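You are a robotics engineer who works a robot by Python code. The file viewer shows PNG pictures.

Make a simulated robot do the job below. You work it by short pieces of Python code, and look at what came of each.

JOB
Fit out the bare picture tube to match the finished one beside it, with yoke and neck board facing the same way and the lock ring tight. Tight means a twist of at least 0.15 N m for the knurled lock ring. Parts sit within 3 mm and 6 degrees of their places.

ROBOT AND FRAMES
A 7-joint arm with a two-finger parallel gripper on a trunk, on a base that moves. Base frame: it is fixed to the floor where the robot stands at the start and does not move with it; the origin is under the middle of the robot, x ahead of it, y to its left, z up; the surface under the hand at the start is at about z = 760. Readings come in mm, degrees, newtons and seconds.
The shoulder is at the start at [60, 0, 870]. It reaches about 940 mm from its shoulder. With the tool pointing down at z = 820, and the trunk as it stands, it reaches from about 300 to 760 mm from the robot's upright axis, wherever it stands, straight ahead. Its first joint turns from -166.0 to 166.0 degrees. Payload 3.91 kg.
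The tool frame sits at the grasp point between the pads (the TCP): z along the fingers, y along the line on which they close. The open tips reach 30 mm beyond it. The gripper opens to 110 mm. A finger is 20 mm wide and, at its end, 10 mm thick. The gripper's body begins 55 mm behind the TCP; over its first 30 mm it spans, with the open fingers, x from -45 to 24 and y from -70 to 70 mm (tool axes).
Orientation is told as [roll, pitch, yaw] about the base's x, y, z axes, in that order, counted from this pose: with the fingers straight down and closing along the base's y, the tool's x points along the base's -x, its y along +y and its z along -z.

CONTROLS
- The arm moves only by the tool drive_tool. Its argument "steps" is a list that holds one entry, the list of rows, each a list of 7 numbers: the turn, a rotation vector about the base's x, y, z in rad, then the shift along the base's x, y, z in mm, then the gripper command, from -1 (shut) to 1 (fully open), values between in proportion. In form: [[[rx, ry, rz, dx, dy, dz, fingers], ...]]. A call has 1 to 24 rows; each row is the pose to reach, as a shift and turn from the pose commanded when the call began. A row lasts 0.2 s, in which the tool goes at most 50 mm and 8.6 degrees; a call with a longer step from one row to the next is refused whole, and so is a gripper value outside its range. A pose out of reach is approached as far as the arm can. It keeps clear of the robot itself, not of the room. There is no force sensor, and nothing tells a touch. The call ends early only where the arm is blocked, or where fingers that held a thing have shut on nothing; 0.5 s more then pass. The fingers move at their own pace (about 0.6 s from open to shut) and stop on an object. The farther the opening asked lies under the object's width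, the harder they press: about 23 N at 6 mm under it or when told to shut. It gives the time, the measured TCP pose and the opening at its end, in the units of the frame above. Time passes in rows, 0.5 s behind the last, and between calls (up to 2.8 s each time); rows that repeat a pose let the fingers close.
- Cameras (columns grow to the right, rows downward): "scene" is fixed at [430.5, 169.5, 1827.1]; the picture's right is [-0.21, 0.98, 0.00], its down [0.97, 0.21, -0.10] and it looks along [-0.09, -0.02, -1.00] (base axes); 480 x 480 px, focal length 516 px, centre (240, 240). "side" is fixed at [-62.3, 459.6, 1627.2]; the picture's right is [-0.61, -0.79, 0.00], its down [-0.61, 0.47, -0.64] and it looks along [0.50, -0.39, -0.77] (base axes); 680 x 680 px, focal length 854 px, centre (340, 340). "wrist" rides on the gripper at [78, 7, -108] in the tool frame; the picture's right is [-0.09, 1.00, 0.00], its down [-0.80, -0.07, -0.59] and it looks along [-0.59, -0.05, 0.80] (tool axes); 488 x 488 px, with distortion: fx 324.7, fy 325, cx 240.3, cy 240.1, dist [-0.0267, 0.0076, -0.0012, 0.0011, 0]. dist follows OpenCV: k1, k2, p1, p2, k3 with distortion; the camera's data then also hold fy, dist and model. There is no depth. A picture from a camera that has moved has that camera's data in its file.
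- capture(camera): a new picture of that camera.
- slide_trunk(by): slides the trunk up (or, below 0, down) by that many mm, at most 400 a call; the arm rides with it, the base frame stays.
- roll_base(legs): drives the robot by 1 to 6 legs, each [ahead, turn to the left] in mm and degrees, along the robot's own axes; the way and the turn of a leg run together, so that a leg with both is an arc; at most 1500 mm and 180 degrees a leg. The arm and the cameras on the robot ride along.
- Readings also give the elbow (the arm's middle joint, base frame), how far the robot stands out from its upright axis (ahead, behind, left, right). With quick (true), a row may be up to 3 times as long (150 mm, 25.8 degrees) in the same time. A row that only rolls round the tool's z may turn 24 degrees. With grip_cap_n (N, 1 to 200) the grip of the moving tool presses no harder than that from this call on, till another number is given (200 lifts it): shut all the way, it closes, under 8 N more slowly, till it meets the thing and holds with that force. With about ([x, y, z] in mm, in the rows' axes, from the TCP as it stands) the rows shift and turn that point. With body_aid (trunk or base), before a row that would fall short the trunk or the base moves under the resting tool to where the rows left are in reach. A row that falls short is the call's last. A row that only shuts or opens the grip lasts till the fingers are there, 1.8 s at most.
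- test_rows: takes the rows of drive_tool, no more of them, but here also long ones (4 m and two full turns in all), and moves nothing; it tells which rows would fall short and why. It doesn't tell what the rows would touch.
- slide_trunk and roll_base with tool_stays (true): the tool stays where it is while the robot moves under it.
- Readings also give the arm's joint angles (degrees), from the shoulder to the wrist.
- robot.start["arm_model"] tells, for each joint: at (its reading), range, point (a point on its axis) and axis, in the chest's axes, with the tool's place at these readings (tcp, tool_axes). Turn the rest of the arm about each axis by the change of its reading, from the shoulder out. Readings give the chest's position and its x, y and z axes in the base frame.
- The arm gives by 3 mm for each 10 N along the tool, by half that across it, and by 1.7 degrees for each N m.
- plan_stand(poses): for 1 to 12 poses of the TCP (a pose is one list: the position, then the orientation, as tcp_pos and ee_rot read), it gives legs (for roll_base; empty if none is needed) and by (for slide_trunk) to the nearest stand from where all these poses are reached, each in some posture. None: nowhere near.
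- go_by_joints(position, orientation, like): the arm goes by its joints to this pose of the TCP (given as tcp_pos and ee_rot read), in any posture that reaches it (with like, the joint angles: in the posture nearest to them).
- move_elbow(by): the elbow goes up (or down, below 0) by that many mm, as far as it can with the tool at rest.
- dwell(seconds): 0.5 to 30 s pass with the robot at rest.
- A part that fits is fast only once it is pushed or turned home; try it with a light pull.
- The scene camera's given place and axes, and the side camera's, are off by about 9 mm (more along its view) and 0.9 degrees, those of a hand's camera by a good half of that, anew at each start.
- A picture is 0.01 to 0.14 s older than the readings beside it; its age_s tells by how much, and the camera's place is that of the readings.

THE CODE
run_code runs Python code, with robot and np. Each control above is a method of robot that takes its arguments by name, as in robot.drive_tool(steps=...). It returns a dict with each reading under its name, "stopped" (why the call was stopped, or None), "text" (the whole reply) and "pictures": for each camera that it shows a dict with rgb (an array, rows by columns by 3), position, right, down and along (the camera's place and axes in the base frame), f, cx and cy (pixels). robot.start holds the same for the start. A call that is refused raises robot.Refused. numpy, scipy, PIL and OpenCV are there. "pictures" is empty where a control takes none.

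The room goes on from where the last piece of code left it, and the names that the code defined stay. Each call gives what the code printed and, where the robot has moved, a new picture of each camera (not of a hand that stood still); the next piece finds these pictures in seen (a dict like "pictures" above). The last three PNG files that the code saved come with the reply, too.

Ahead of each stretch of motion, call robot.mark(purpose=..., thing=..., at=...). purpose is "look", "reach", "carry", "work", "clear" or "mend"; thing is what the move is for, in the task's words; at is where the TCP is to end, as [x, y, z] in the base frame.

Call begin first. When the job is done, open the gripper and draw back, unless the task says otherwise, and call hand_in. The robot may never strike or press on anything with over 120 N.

Request:
begin()

```text
The code runs in /workdir/runs/start0.
time: 0.0
tcp_pos: [401.3, -92.3, 1137.9]
ee_rot: [0.0, -0.1, 0.0]
finger_gap: 110.0
joint angles: [2.1, -3.7, -12.0, 84.8, -0.8, 98.8, -14.2]
elbow: [70.8, -6.2, 1248.6]
trunk travel left (down, up): [-315.0, 295.0]
robot x, y, heading: [1.7, -1.2, 0.2]
stands out: [449.0, 250.0, 258.0, 258.0]
chest position: [-0.2, -0.5, 870.5]
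chest axes: [[1.0, 0.0, 0.0], [0.0, 1.0, -0.0001], [0.0, 0.0001, 1.0]]
at 0 s; pictures: scene, wrist, side
```

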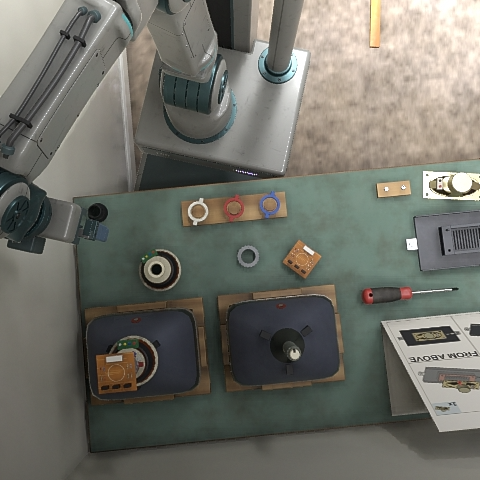

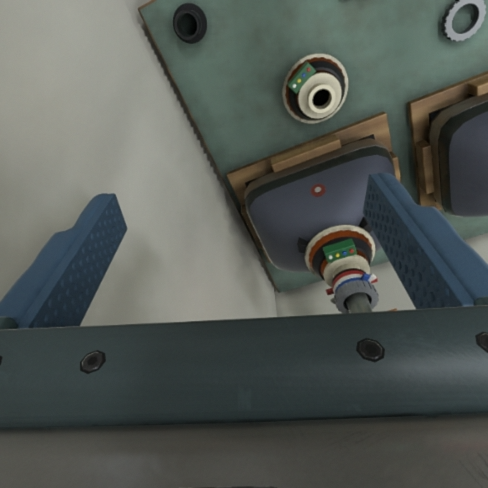

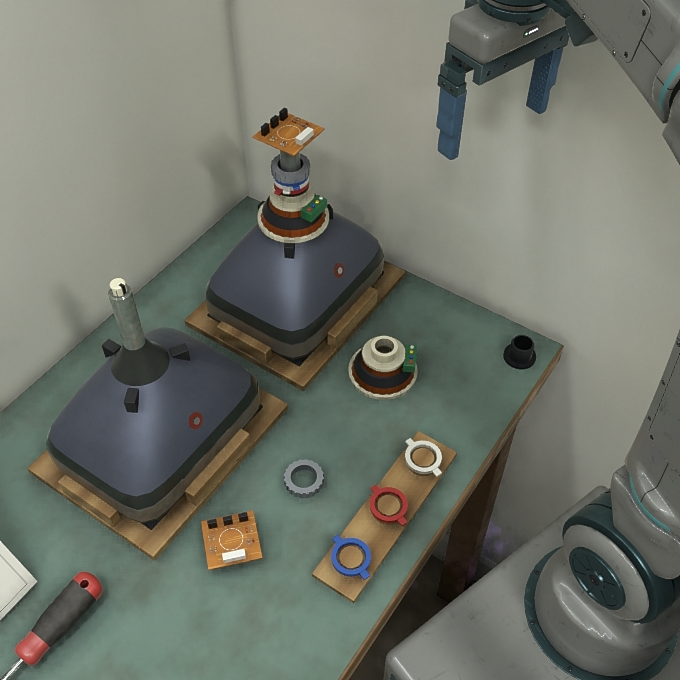

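```python
from PIL import Image
import cv2, os
print(robot.start.keys())
print(robot.start['arm_model'])
P=robot.start['pictures']
for k,v in P.items():
    print(k,{a:(b if a!='rgb' else b.shape) for a,b in v.items()})
def crop(img,x0,y0,x1,y1,s,name,interp=cv2.INTER_CUBIC):
    c=img[y0:y1,x0:x1]
    c=cv2.resize(c,None,fx=s,fy=s,interpolation=interp)
    Image.fromarray(c).save(name)
crop(P['side']['rgb'],230,90,360,270,6,'a.png')
crop(P['scene']['rgb'],70,180,360,420,4,'b.png')
crop(P['wrist']['rgb'],270,40,400,330,4,'c.png')
```

```text
dict_keys(['stopped', 'text', 'time', 'tcp_pos', 'ee_rot', 'finger_gap', 'joint angles', 'elbow', 'trunk travel left (down, up)', 'robot x, y, heading', 'stands out', 'chest position', 'chest axes', 'pictures', 'arm_model'])
{'at': [2.15, -3.74, -11.97, 84.84, -0.78, 98.81, -14.21], 'range': [[-164.0, 164.0], [-84.0, 118.0], [-147.0, 147.0], [2.0, 147.0], [-164.0, 164.0], [-115.0, 115.0], [-172.0, 172.0]], 'point': [[60.0, 0.0, -159.9], [60.0, 0.0, 0.1], [52.6, 0.2, 113.8], [71.8, -8.4, 381.7], [173.4, -34.6, 436.2], [401.3, -92.4, 472.7], [401.4, -92.4, 402.7]], 'axis': [[0.0, 0.0001, -1.0], [0.0375, 0.9993, 0.0001], [-0.0651, 0.0024, 0.9979], [0.2436, 0.9698, 0.0136], [0.9579, -0.2427, 0.1533], [0.2456, 0.9694, 0.0001], [0.0001, 0.0001, -1.0]], 'slides': [False, False, False, False, False, False, False], 'tcp': [401.4, -92.4, 267.7], 'tool_axes': [[-1.0, 0.0001, -0.0001], [0.0001, 1.0, 0.0001], [0.0001, 0.0001, -1.0]]}
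scene {'position': array([ 430.5,  169.5, 1827.1]), 'right': array([-0.2118,  0.9773,  0.    ]), 'down': array([ 0.9728,  0.2108, -0.0959]), 'along': array([-0.0938, -0.0203, -0.9954]), 'f': 515.5, 'cx': 240.0, 'cy': 240.0, 'age_s': 0.055, 'rgb': (480, 480, 3)}
wrist {'position': array([ 324.8,  -86.4, 1245.5]), 'right': array([8.89e-02, 9.96e-01, 5.00e-04]), 'down': array([ 0.8011, -0.0718,  0.5942]), 'along': array([ 0.5919, -0.0525, -0.8043]), 'f': 324.7, 'cx': 240.3, 'cy': 240.1, 'fy': 325.0, 'dist': array([-0.0267,  0.0076, -0.0012,  0.0011,  0.    ]), 'model': 'radial', 'age_s': 0.044, 'rgb': (488, 488, 3)}
side {'position': array([ -62.3,  459.6, 1627.2]), 'right': array([-0.6127, -0.7904,  0.    ]), 'down': array([-0.6084,  0.4716, -0.6383]), 'along': array([ 0.5045, -0.3911, -0.7698]), 'f': 853.6, 'cx': 340.0, 'cy': 340.0, 'age_s': 0.028, 'rgb': (680, 680, 3)}
at 0 s; pictures: a.png, b.png, c.png
```

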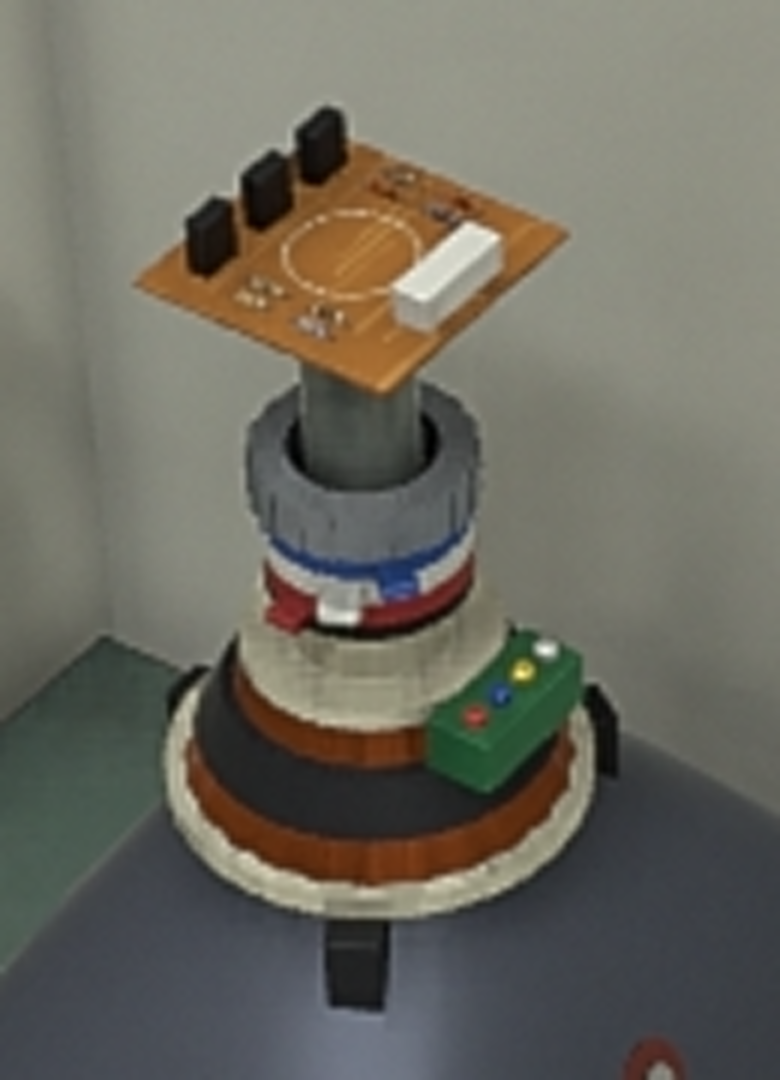

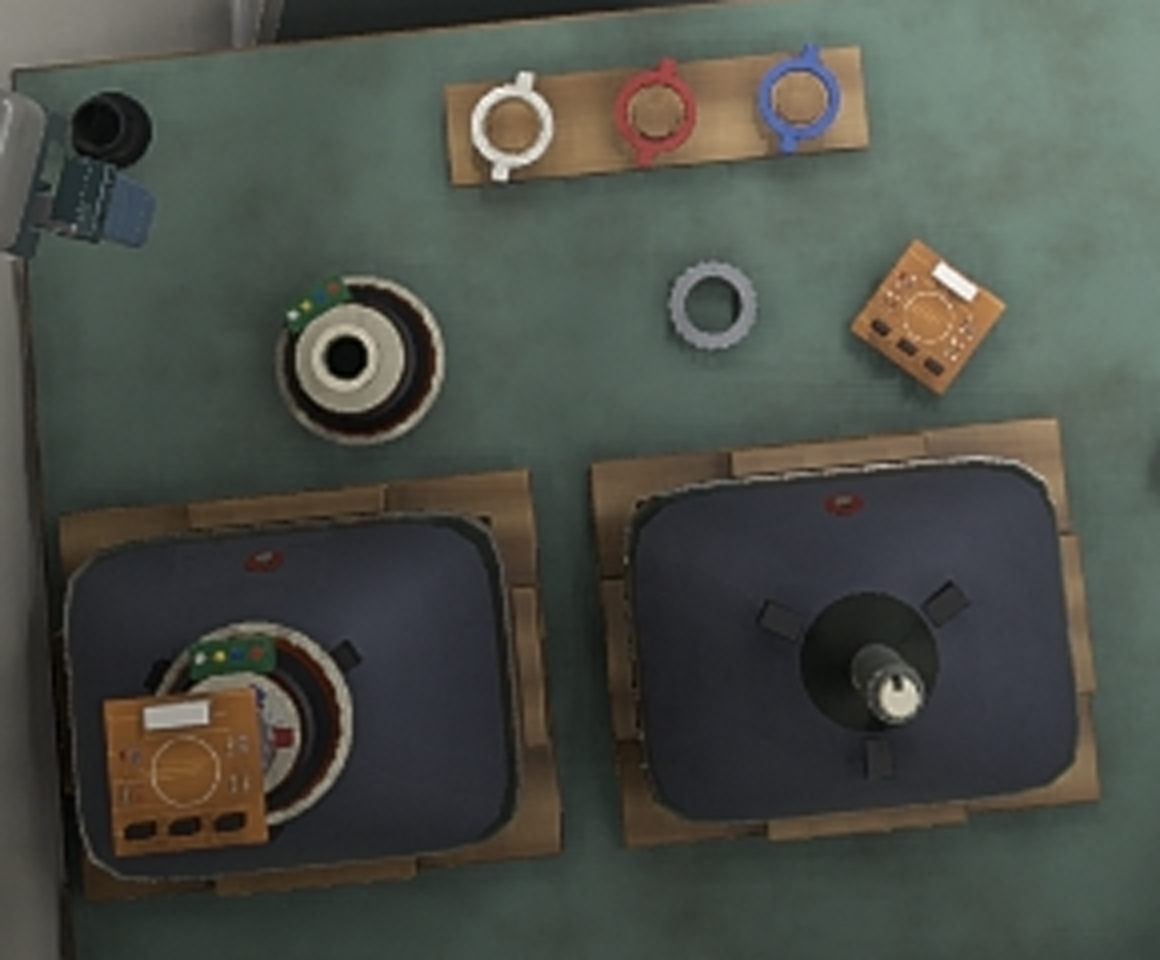

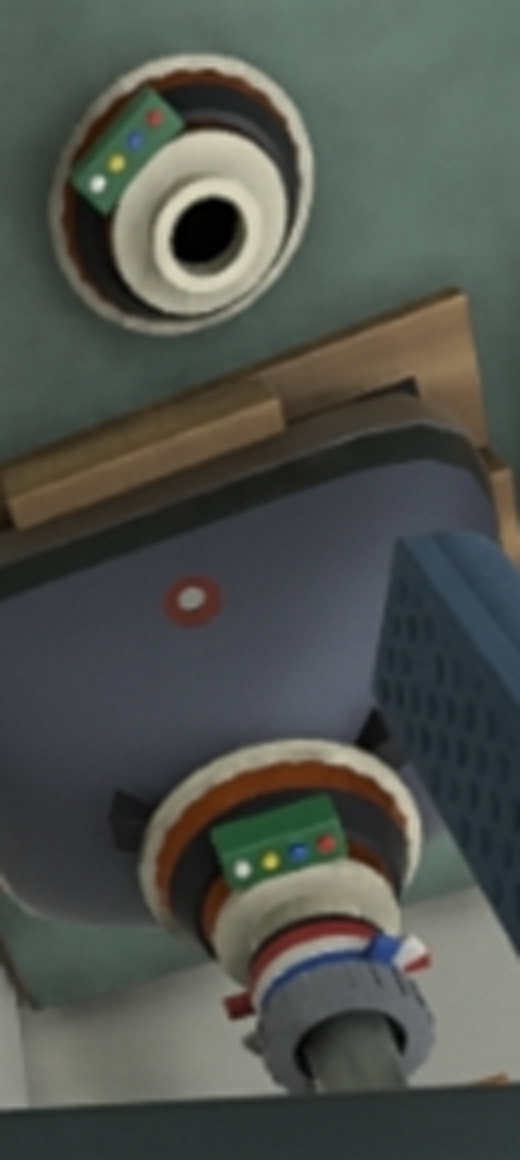

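```python
def avg(cam,n=8):
    ims=[]
    for i in range(n):
        r=robot.capture(camera=cam)
        p=r['pictures'][cam]
        ims.append(p['rgb'].astype(float))
    q=dict(p); q['rgb']=np.clip(np.mean(ims,0)+.5,0,255).astype(np.uint8)
    print(cam, np.std(ims,0).mean(), r['time'] if 'time' in r else r.keys())
    return q
S0=avg('side',3); C0=avg('scene',3); W0=avg('wrist',3)
crop(S0['rgb'],330,310,560,410,5,'a.png')
crop(S0['rgb'],180,420,470,610,4,'b.png')
crop(S0['rgb'],80,260,220,430,6,'c.png')
```

```text
side 0.5540916565410074 dict_keys(['stopped', 'text', 'taken', 'pictures'])
scene 0.5338439358608922 dict_keys(['stopped', 'text', 'taken', 'pictures'])
wrist 5.304398237859367 dict_keys(['stopped', 'text', 'taken', 'pictures'])
at 0 s; pictures: a.png, b.png, c.png
```

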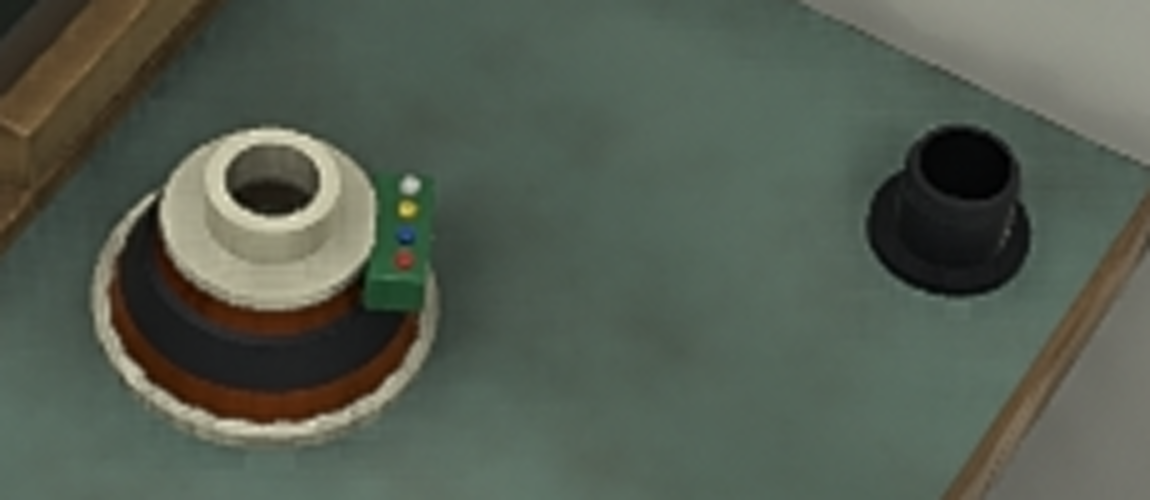

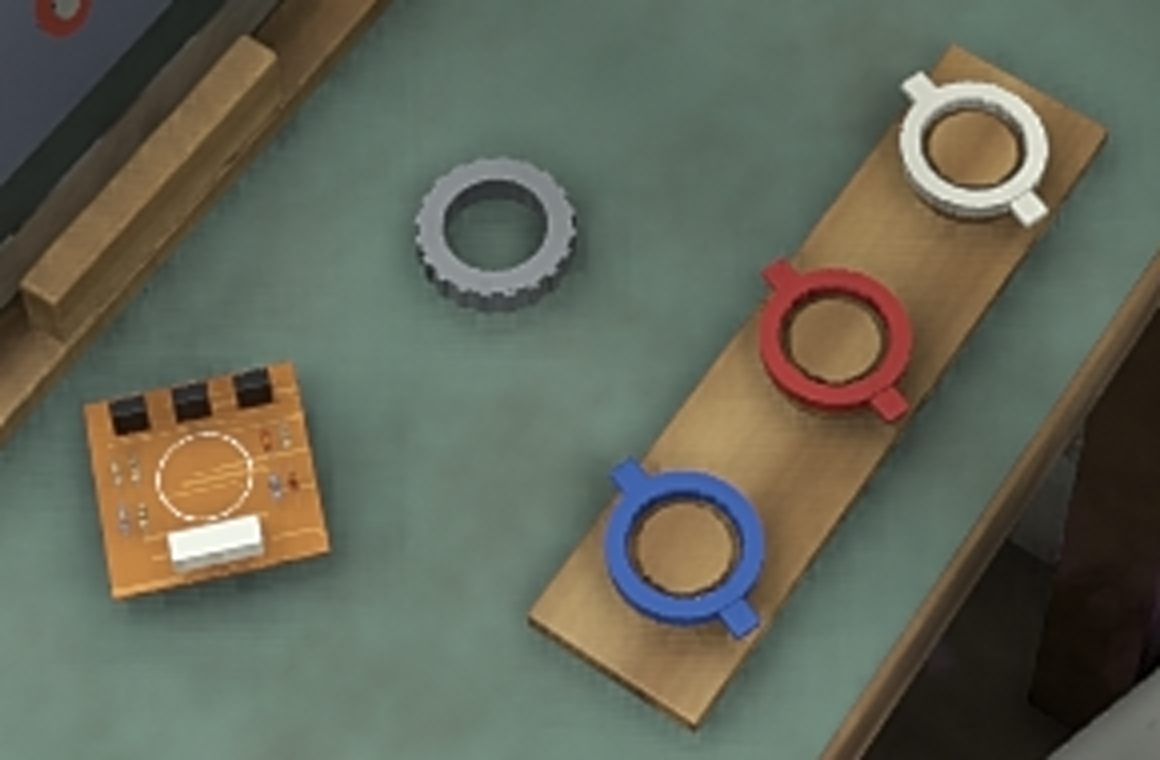

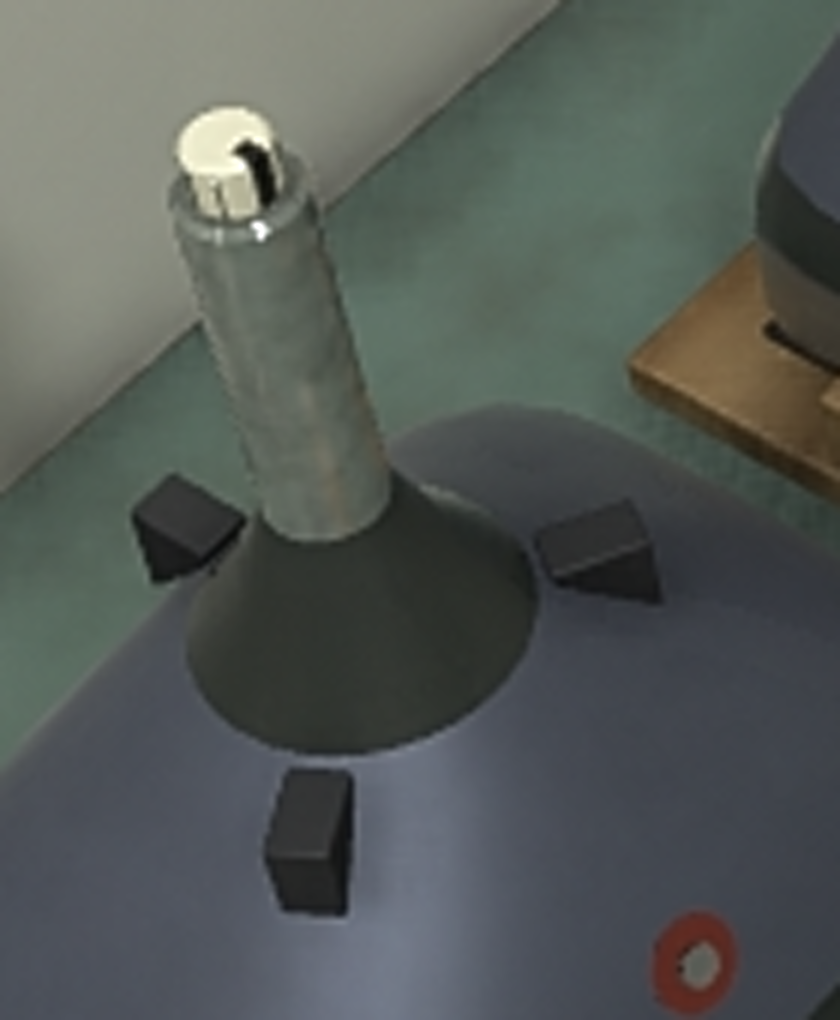

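```python
from scipy.spatial.transform import Rotation as Rot
from scipy.optimize import least_squares
from PIL import ImageDraw
def camR(p):
    M=np.array([p['right'],p['down'],p['along']],float).T
    U,_,V=np.linalg.svd(M); return U@V
def proj(p,X):
    X=np.atleast_2d(np.array(X,float))
    c=(X-p['position'])@camR(p)
    x=c[:,0]/c[:,2]; y=c[:,1]/c[:,2]
    if 'dist' in p:
        k1,k2,p1,p2,k3=p['dist']; r2=x*x+y*y; d=1+k1*r2+k2*r2*r2+k3*r2**3
        x,y=x*d+2*p1*x*y+p2*(r2+2*x*x), y*d+p1*(r2+2*y*y)+2*p2*x*y
    return np.c_[p['f']*x+p['cx'],p.get('fy',p['f'])*y+p['cy']]
def ray(p,uv):
    x=(uv[0]-p['cx'])/p['f']; y=(uv[1]-p['cy'])/p.get('fy',p['f'])
    if 'dist' in p:
        k1,k2,p1,p2,k3=p['dist']; x0,y0=x,y
        for i in range(10):
            r2=x*x+y*y; d=1+k1*r2+k2*r2*r2+k3*r2**3
            x,y=(x0-2*p1*x*y-p2*(r2+2*x*x))/d,(y0-p1*(r2+2*y*y)-2*p2*x*y)/d
    d=camR(p)@np.array([x,y,1.]); return np.array(p['position'],float),d/np.linalg.norm(d)
def atz(p,uv,z):
    o,d=ray(p,uv); return o+d*(z-o[2])/d[2]
def tri(obs):
    A=np.zeros((3,3)); b=np.zeros(3)
    for p,uv in obs:
        o,d=ray(p,uv); M=np.eye(3)-np.outer(d,d); A+=M; b+=M@o
    X=np.linalg.solve(A,b)
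    return X,[np.round(proj(p,X)[0]-uv,1) for p,uv in obs]
def zoom(img,x0,y0,x1,y1,s,name,pts=None,step=10,gamma=1.0,curves=None):
    c=img[y0:y1,x0:x1]
    if gamma!=1: c=(255*(c/255.)**gamma).astype(np.uint8)
    c=cv2.resize(c,None,fx=s,fy=s,interpolation=cv2.INTER_CUBIC)
    im=Image.fromarray(c); d=ImageDraw.Draw(im)
    f=lambda u,v:((u-x0+.5)*s-.5,(v-y0+.5)*s-.5)
    for u in range((x0//step+1)*step,x1,step):
        a,_=f(u,0); d.line([(a,0),(a,8)],fill=(255,255,0)); d.text((a+2,8),str(u),fill=(255,255,0))
    for v in range((y0//step+1)*step,y1,step):
        _,b=f(0,v); d.line([(0,b),(8,b)],fill=(255,255,0)); d.text((10,b-5),str(v),fill=(255,255,0))
    if pts is not None:
        for u,v in pts:
            a,b=f(u,v); d.line([(a-4,b),(a+4,b)],fill=(255,0,255)); d.line([(a,b-4),(a,b+4)],fill=(255,0,255))
    if curves is not None:
        for cu in curves:
            for u,v in cu:
                a,b=f(u,v); d.ellipse([a-.8,b-.8,a+.8,b+.8],fill=(255,0,255))
    if name: im.save(name)
    return im
np.set_printoptions(precision=2,suppress=True,linewidth=160)
S,C,W=P['side'],P['scene'],P['wrist']
for n,o in dict(
 tablecorner=[(S,(563,346)),(C,(73.3,197.3)),(W,(139,7))],
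 yoketop=[(S,(384,345.5)),(C,(156,269)),(W,(321.7,98))],
 sleevetop=[(S,(522,342.5)),(C,(94.5,210.5)),(W,(187,25))],
 necktop=[(S,(117.3,283.7)),(C,(294.3,353.5))],
 boardfin=[(S,(288,131.8)),(C,(116,372.3))],
 board=[(S,(230.8,538.6)),(C,(301.7,258.7))],
 lock=[(S,(303.6,476)),(C,(247.7,255.8))],
 white=[(S,(423,455.6)),(C,(197.5,211))],
 red=[(S,(388.4,503.6)),(C,(233.5,207.6))],
 blue=[(S,(350.7,555.6)),(C,(269.2,204.2))],
 ).items(): print(n,*tri(o))
Image.fromarray(cv2.resize(W['rgb'],None,fx=2.5,fy=2.5,interpolation=cv2.INTER_CUBIC)).save('a.png')
Image.fromarray(cv2.resize(C0['rgb'],None,fx=2.5,fy=2.5,interpolation=cv2.INTER_CUBIC)).save('b.png')
zoom(S0['rgb'],490,325,550,380,16,'c.png',gamma=0.5)
```

```text
tablecorner [ 317.94 -210.7   758.29] [array([ 2.6, -0.5]), array([1. , 1.2]), array([0.2, 0.1])]
yoketop [428.92   5.2  815.88] [array([ 3.3, -1.7]), array([2.2, 2. ]), array([-0.8, -1.5])]
sleevetop [ 339.86 -150.44  789.65] [array([ 3.3, -0.7]), array([1.1, 1.9]), array([ 0.3, -1. ])]
necktop [ 510.43  276.87 1031.39] [array([ 7.5, -0.3]), array([3.7, 2.9])]
boardfin [ 592.07   19.25 1042.98] [array([ 4.6, -0.6]), array([2.5, 2.4])]
board [345.18 285.78 772.2 ] [array([ 6.3, -0.8]), array([2.6, 2.2])]
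lock [362.42 175.73 767.65] [array([ 5.4, -0.7]), array([2.3, 2. ])]
white [294.6   54.47 778.61] [array([ 4.4, -0.7]), array([1.8, 1.8])]
red [271.8  125.39 776.67] [array([ 4.8, -0.7]), array([1.9, 1.8])]
blue [249.09 196.28 774.6 ] [array([ 5.4, -0.8]), array([2.1, 2. ])]
at 0 s; pictures: a.png, b.png, c.png
```

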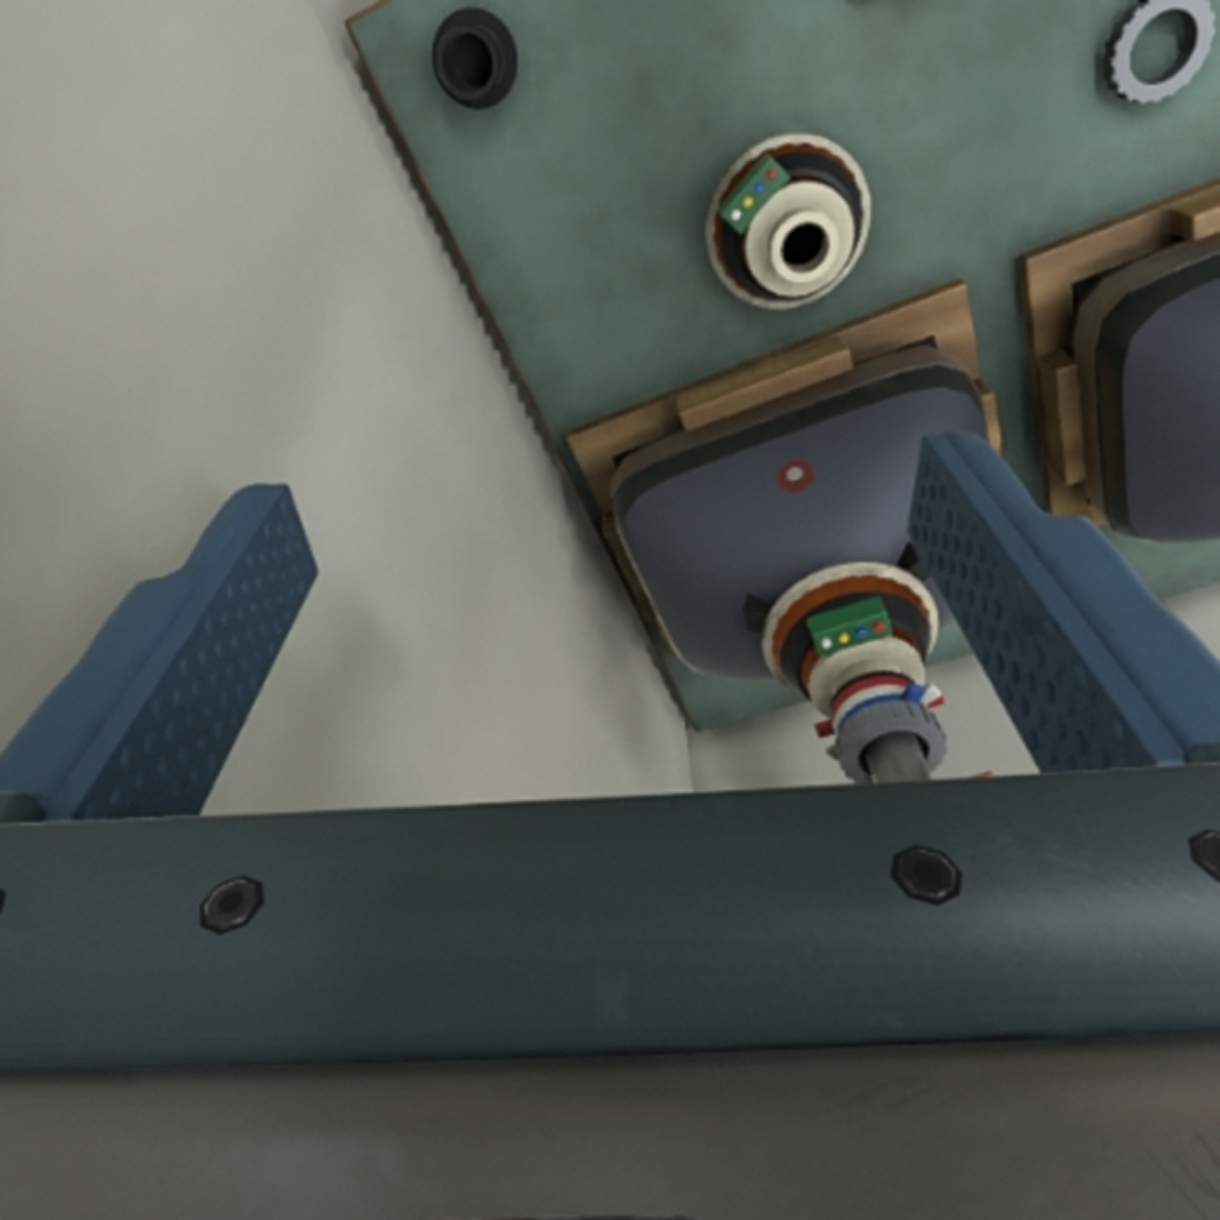

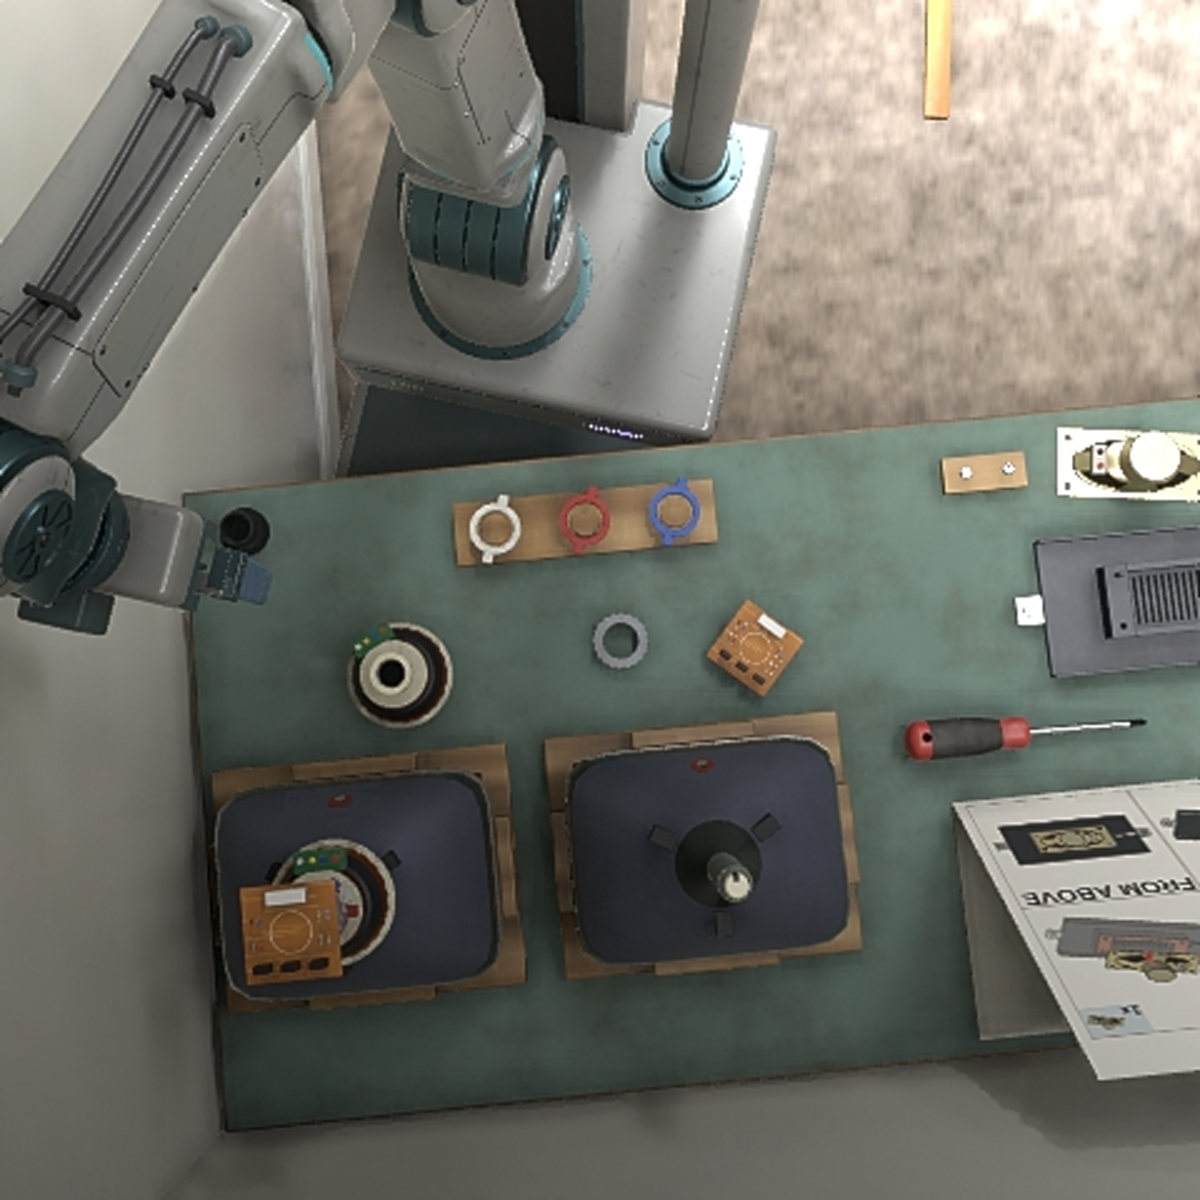

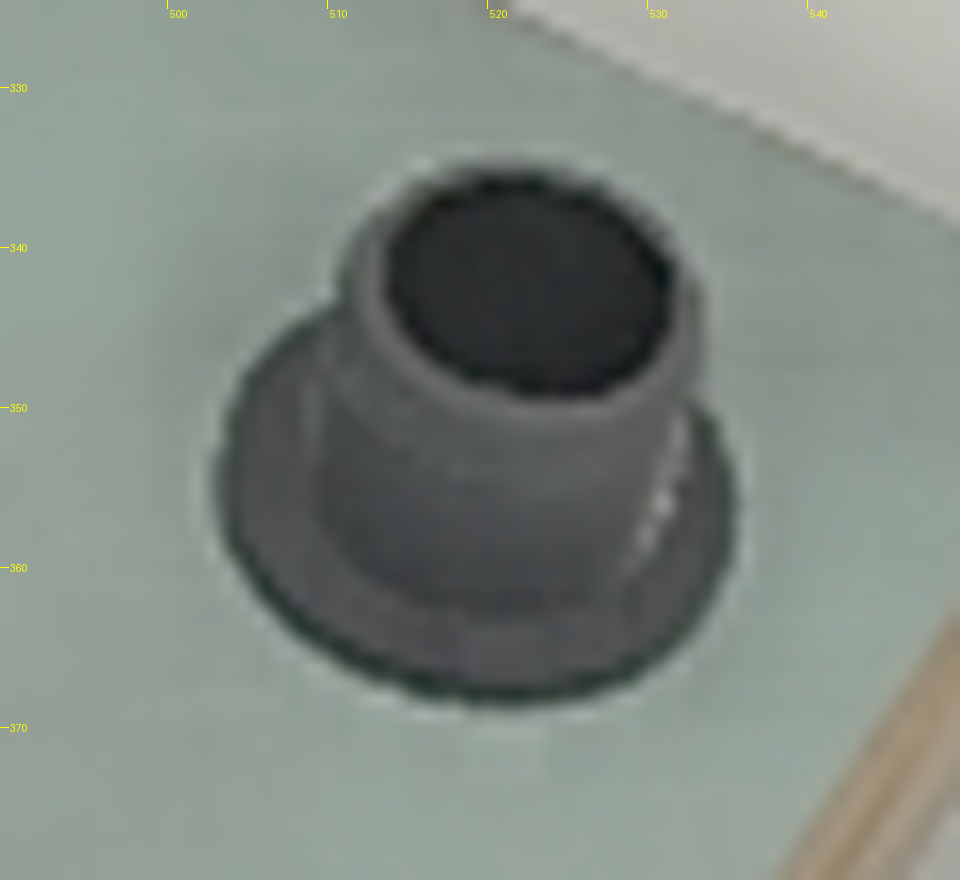

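```python
def montage(img,pts,name,r=12,s=10,cols=5,gamma=0.8):
    items=list(pts.items()); n=len(items); rows=(n+cols-1)//cols; w=(2*r+1)*s
    M=Image.new('RGB',(cols*(w+4),rows*(w+4)))
    pad=np.pad(img,((r+2,r+2),(r+2,r+2),(0,0)))
    for i,(k,(u,v)) in enumerate(items):
        iu,iv=int(round(u)),int(round(v))
        c=pad[iv+2:iv+2*r+3,iu+2:iu+2*r+3]
        if c.shape[:2]!=(2*r+1,2*r+1): continue
        c=(255*(c/255.)**gamma).astype(np.uint8)
        im=Image.fromarray(cv2.resize(c,None,fx=s,fy=s,interpolation=cv2.INTER_CUBIC)); d=ImageDraw.Draw(im)
        a,b=(u-iu+r+.5)*s-.5,(v-iv+r+.5)*s-.5
        for q in (1,-1):
            d.line([(a+q*3,b),(a+q*10,b)],fill=(255,0,255)); d.line([(a,b+q*3),(a,b+q*10)],fill=(255,0,255))
        d.text((2,2),f'{k} {u:.1f},{v:.1f}',fill=(255,255,0))
        M.paste(im,((i%cols)*(w+4),(i//cols)*(w+4)))
    M.save(name)
oS=dict(tc=(563,346),tf=(248,196),f_nr=(406,271),f_nl=(304,386),f_fl=(185,321),b_nr=(287,405),b_nl=(156,556),b_fl=(28,469),
 an_f=(339.5,270.5),an_b=(196,420.5),st1=(418,431),st2=(456.5,453),st3=(353.5,600),st4=(312,574),
 yw=(411.6,346.7),yy=(411,351.3),yr=(410.3,361.4),fw=(320.6,198),fy=(316.8,201.5),fr=(308.8,209),
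 bc1=(200.5,520.8),bc2=(252.4,510),bc3=(262,557),bc4=(208,569),fb1=(252,137),fb2=(324.6,128.7),fb3=(293.5,155))
oC=dict(tc=(73.3,197.3),tf=(90,452),f_nr=(84.5,309),f_nl=(201.6,297),f_fl=(210,392.5),b_nr=(217.3,295.7),b_nl=(333.8,284.3),b_fl=(344.3,379.5),
 an_f=(135.7,319.3),an_b=(280.5,305),st1=(182.7,226),st2=(181,201),st3=(284.5,191),st4=(287,216),
 yw=(142.7,258.6),yy=(146.2,256),yr=(153.2,251.5),fw=(119.5,344.3),fy=(124.3,343.7),fr=(134,342.9),
 bc1=(304.6,278),bc2=(282.3,261.3),bc3=(299,239),bc4=(321,256),fb1=(136.8,389.3),fb2=(95.7,354.7),fb3=(134,351.3))
oW=dict(tc=(138.3,8),tf=(278,292),f_nr=(226,174),f_nl=(385.3,112),b_nr=(409,102.5),an_f=(317.5,189.2),
 yw=(294,85.4),yy=(298.8,80.3),yr=(308.3,69.3),fw=(330.3,256.8),fy=(337.3,254.7),fr=(351.2,250.7))
montage(S0['rgb'],oS,'a.png',r=10,s=10,cols=6);montage(C0['rgb'],oC,'b.png',r=10,s=10,cols=6);montage(W0['rgb'],oW,'c.png',r=10,s=10,cols=6)
```

```text
at 0 s; pictures: a.png, b.png, c.png
```

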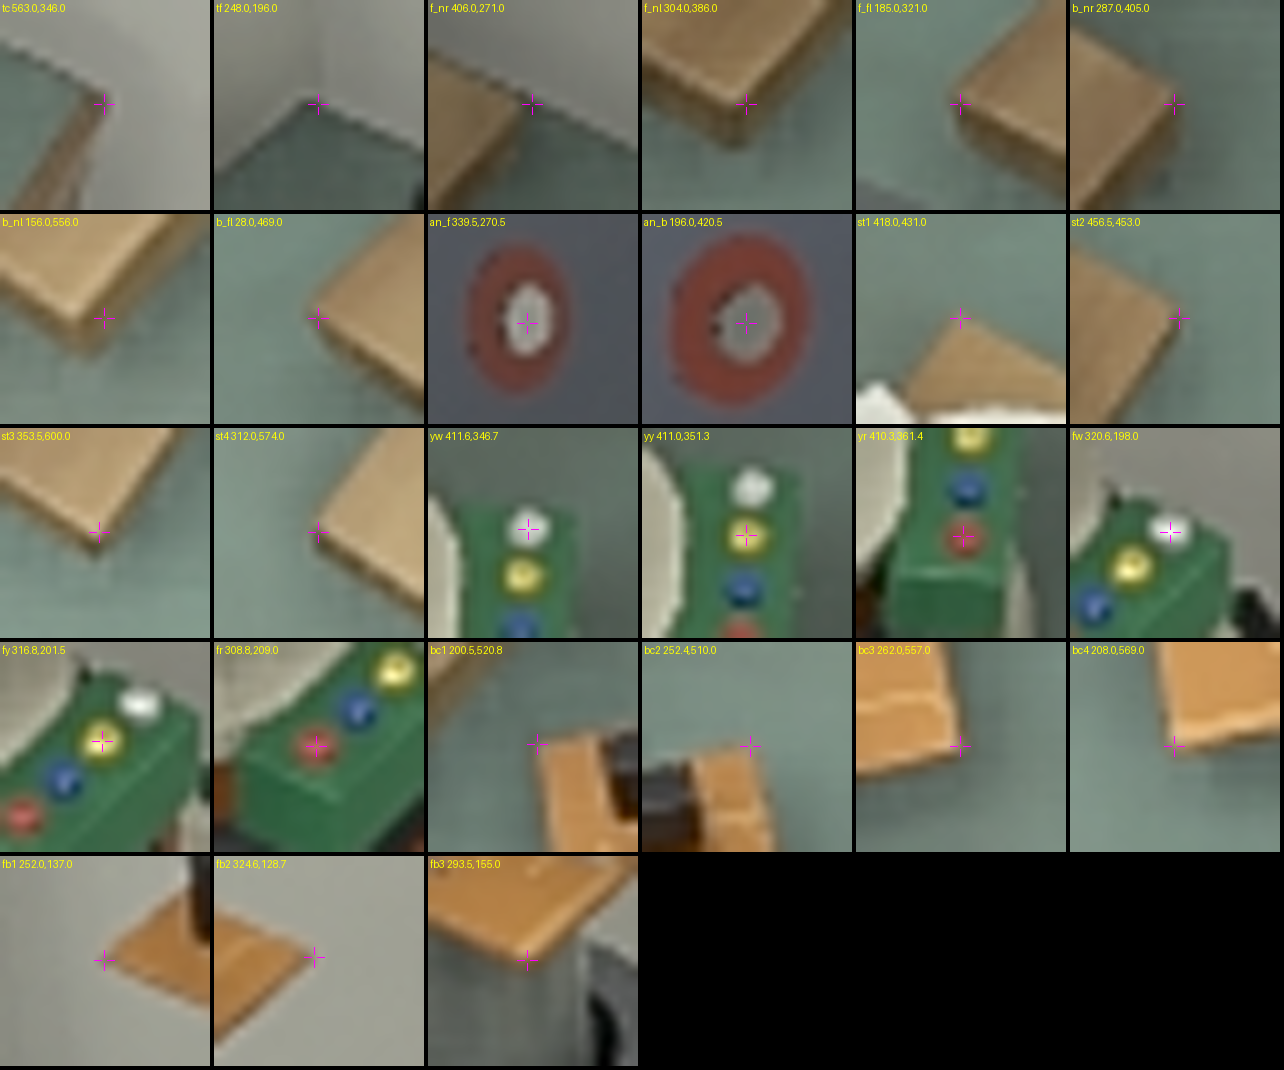

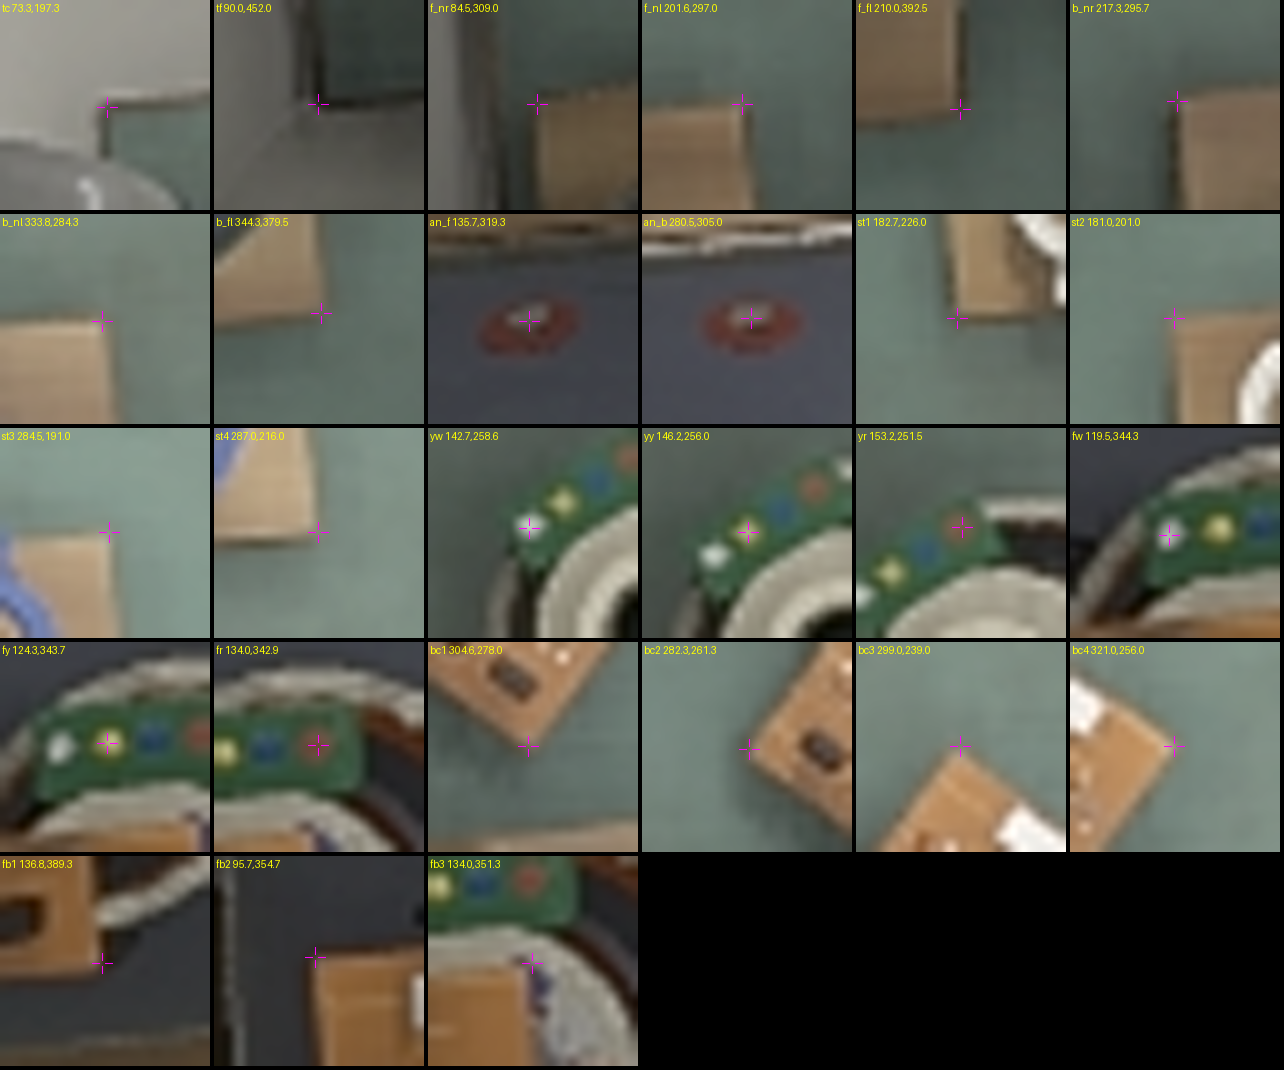

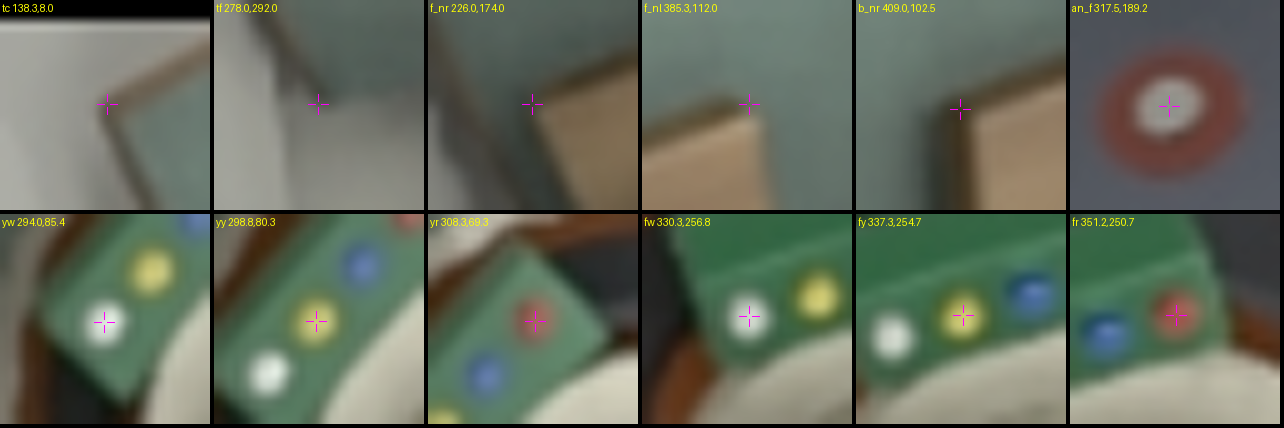

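```python
oS.update(tc=(563.6,345.6),tf=(247.4,195.3),f_nr=(405.6,270.7),f_nl=(303.3,385.7),f_fl=(184.2,320.6),b_nr=(287.2,404.8),b_nl=(153.1,556.5),b_fl=(27.2,468.7),st1=(417.8,430.7),st2=(456.7,452.7),st3=(353.5,600.8),st4=(311.8,574.4),bc4=(207.8,569),fb3=(293.5,154.6))
oC.update(tc=(72.8,197),tf=(89.7,452.6),f_nl=(201.7,297.3),b_nr=(217.6,295.6),b_fl=(344.9,379.0),st3=(284.6,191.2),st4=(287.1,216.2),fb3=(133.4,351.3),fb1=(136.6,389.5))
oW.update(f_nr=(226.3,174.6),f_nl=(386,113.1),b_nr=(410.2,103),tc=(137.6,8))
def toolR(rpy):
    return Rot.from_euler('xyz',rpy,degrees=True).as_matrix()@np.diag([-1.,1,-1])
T0=np.array(robot.start['tcp_pos']); R0=toolR(robot.start['ee_rot'])
print(R0.T@(W['position']-T0), R0.T@camR(W))
tips=np.array([[x,y,30] for x in(-10,10) for y in (-65,-55,55,65)],float)
X=tips@R0.T+T0
zoom(S0['rgb'],420,40,580,180,7,'a.png',proj(S,X))
zoom(W0['rgb'],60,150,440,270,3,'b.png',proj(W,X),step=20)
zoom(C0['rgb'],50,190,130,260,10,'c.png',proj(C,X))
print(np.c_[tips,proj(W,X),proj(S,X),proj(C,X)])
```

```text
[  76.31    5.9  -107.73] [[-0.09 -0.8  -0.59]
 [ 1.   -0.07 -0.05]
 [-0.   -0.59  0.81]]
[[-10.   -65.    30.   117.41 225.73 531.46  99.77  15.56 226.81]
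 [-10.   -55.    30.   136.39 224.28 524.62 103.3   22.46 228.31]
 [-10.    55.    30.   355.29 207.61 445.06 144.23  98.56 244.84]
 [-10.    65.    30.   375.86 206.05 437.42 148.16 105.5  246.34]
 [ 10.   -65.    30.   104.4  190.92 545.7  108.96  19.16 213.04]
 [ 10.   -55.    30.   124.75 189.19 538.84 112.56  26.04 214.53]
 [ 10.    55.    30.   360.51 169.79 459.06 154.48 101.95 230.97]
 [ 10.    65.    30.   382.71 168.02 451.39 158.51 108.87 232.47]]
at 0 s; pictures: a.png, b.png, c.png
```

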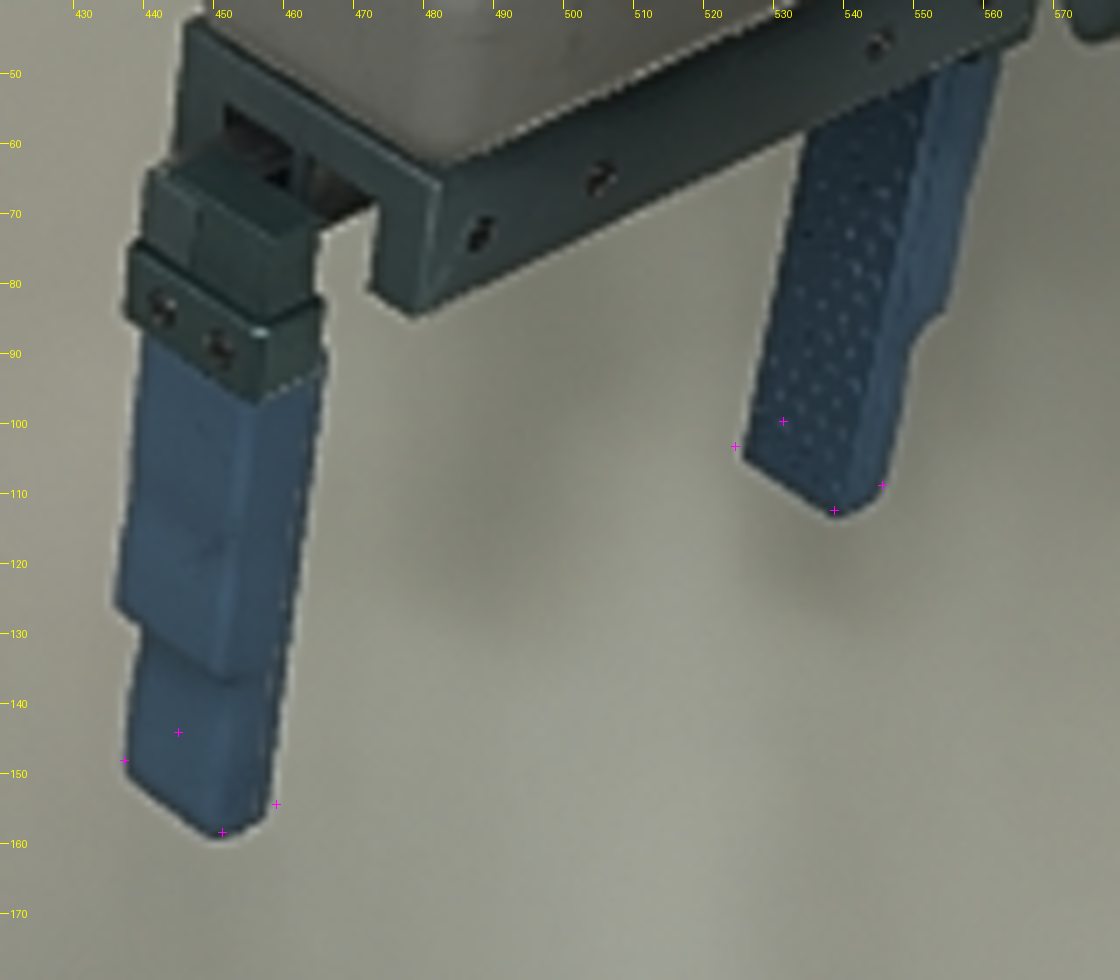

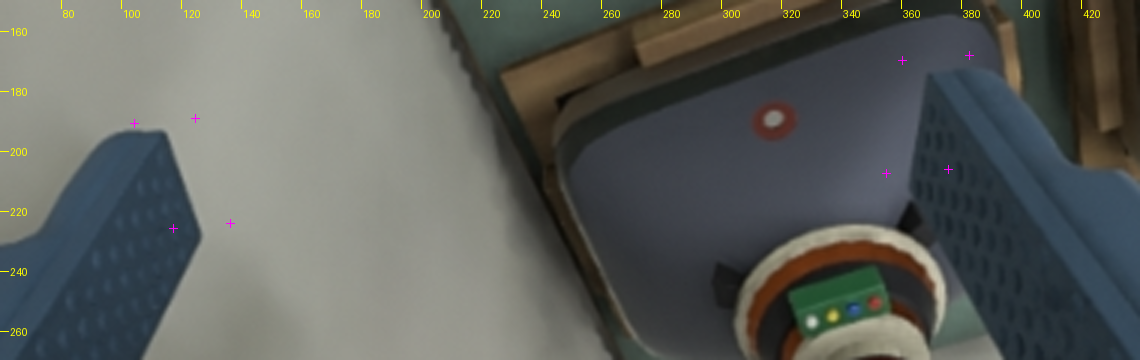

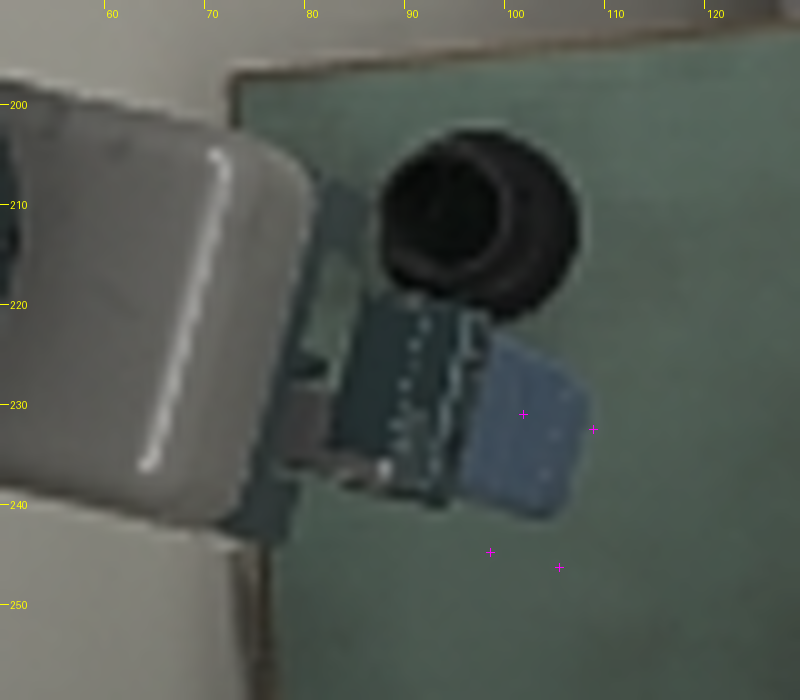

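```python
for i in range(2):
    r=robot.capture(camera='wrist'); print(r['text'], {a:b for a,b in r['pictures']['wrist'].items() if a!='rgb'})
tW=dict(Lp=(114.3,192.8),Lm=(127,228.7),Rp=(368.8,173.8),Rm=(362.6,212),s1=(92.3,361.4),s2=(370,349.3))
tS=dict(Lp=(539.3,114.0),Lm=(525.3,104.8),Rp=(457.8,156),s1=(545,45.8),s2=(505.3,65))
montage(W0['rgb'],tW,'a.png',r=16,s=10,cols=3);montage(S0['rgb'],tS,'b.png',r=10,s=12,cols=5)
zoom(S0['rgb'],200,0,300,220,5,'c.png',gamma=1.3)
```

```text
taken {'position': array([ 324.8,  -86.4, 1245.5]), 'right': array([0.09, 1.  , 0.  ]), 'down': array([ 0.8 , -0.07,  0.59]), 'along': array([ 0.59, -0.05, -0.8 ]), 'f': 324.7, 'cx': 240.3, 'cy': 240.1, 'fy': 325.0, 'dist': array([-0.03,  0.01, -0.  ,  0.  ,  0.  ]), 'model': 'radial', 'age_s': 0.044}
taken {'position': array([ 324.8,  -86.4, 1245.5]), 'right': array([0.09, 1.  , 0.  ]), 'down': array([ 0.8 , -0.07,  0.59]), 'along': array([ 0.59, -0.05, -0.8 ]), 'f': 324.7, 'cx': 240.3, 'cy': 240.1, 'fy': 325.0, 'dist': array([-0.03,  0.01, -0.  ,  0.  ,  0.  ]), 'model': 'radial', 'age_s': 0.044}
at 0 s; pictures: a.png, b.png, c.png
```

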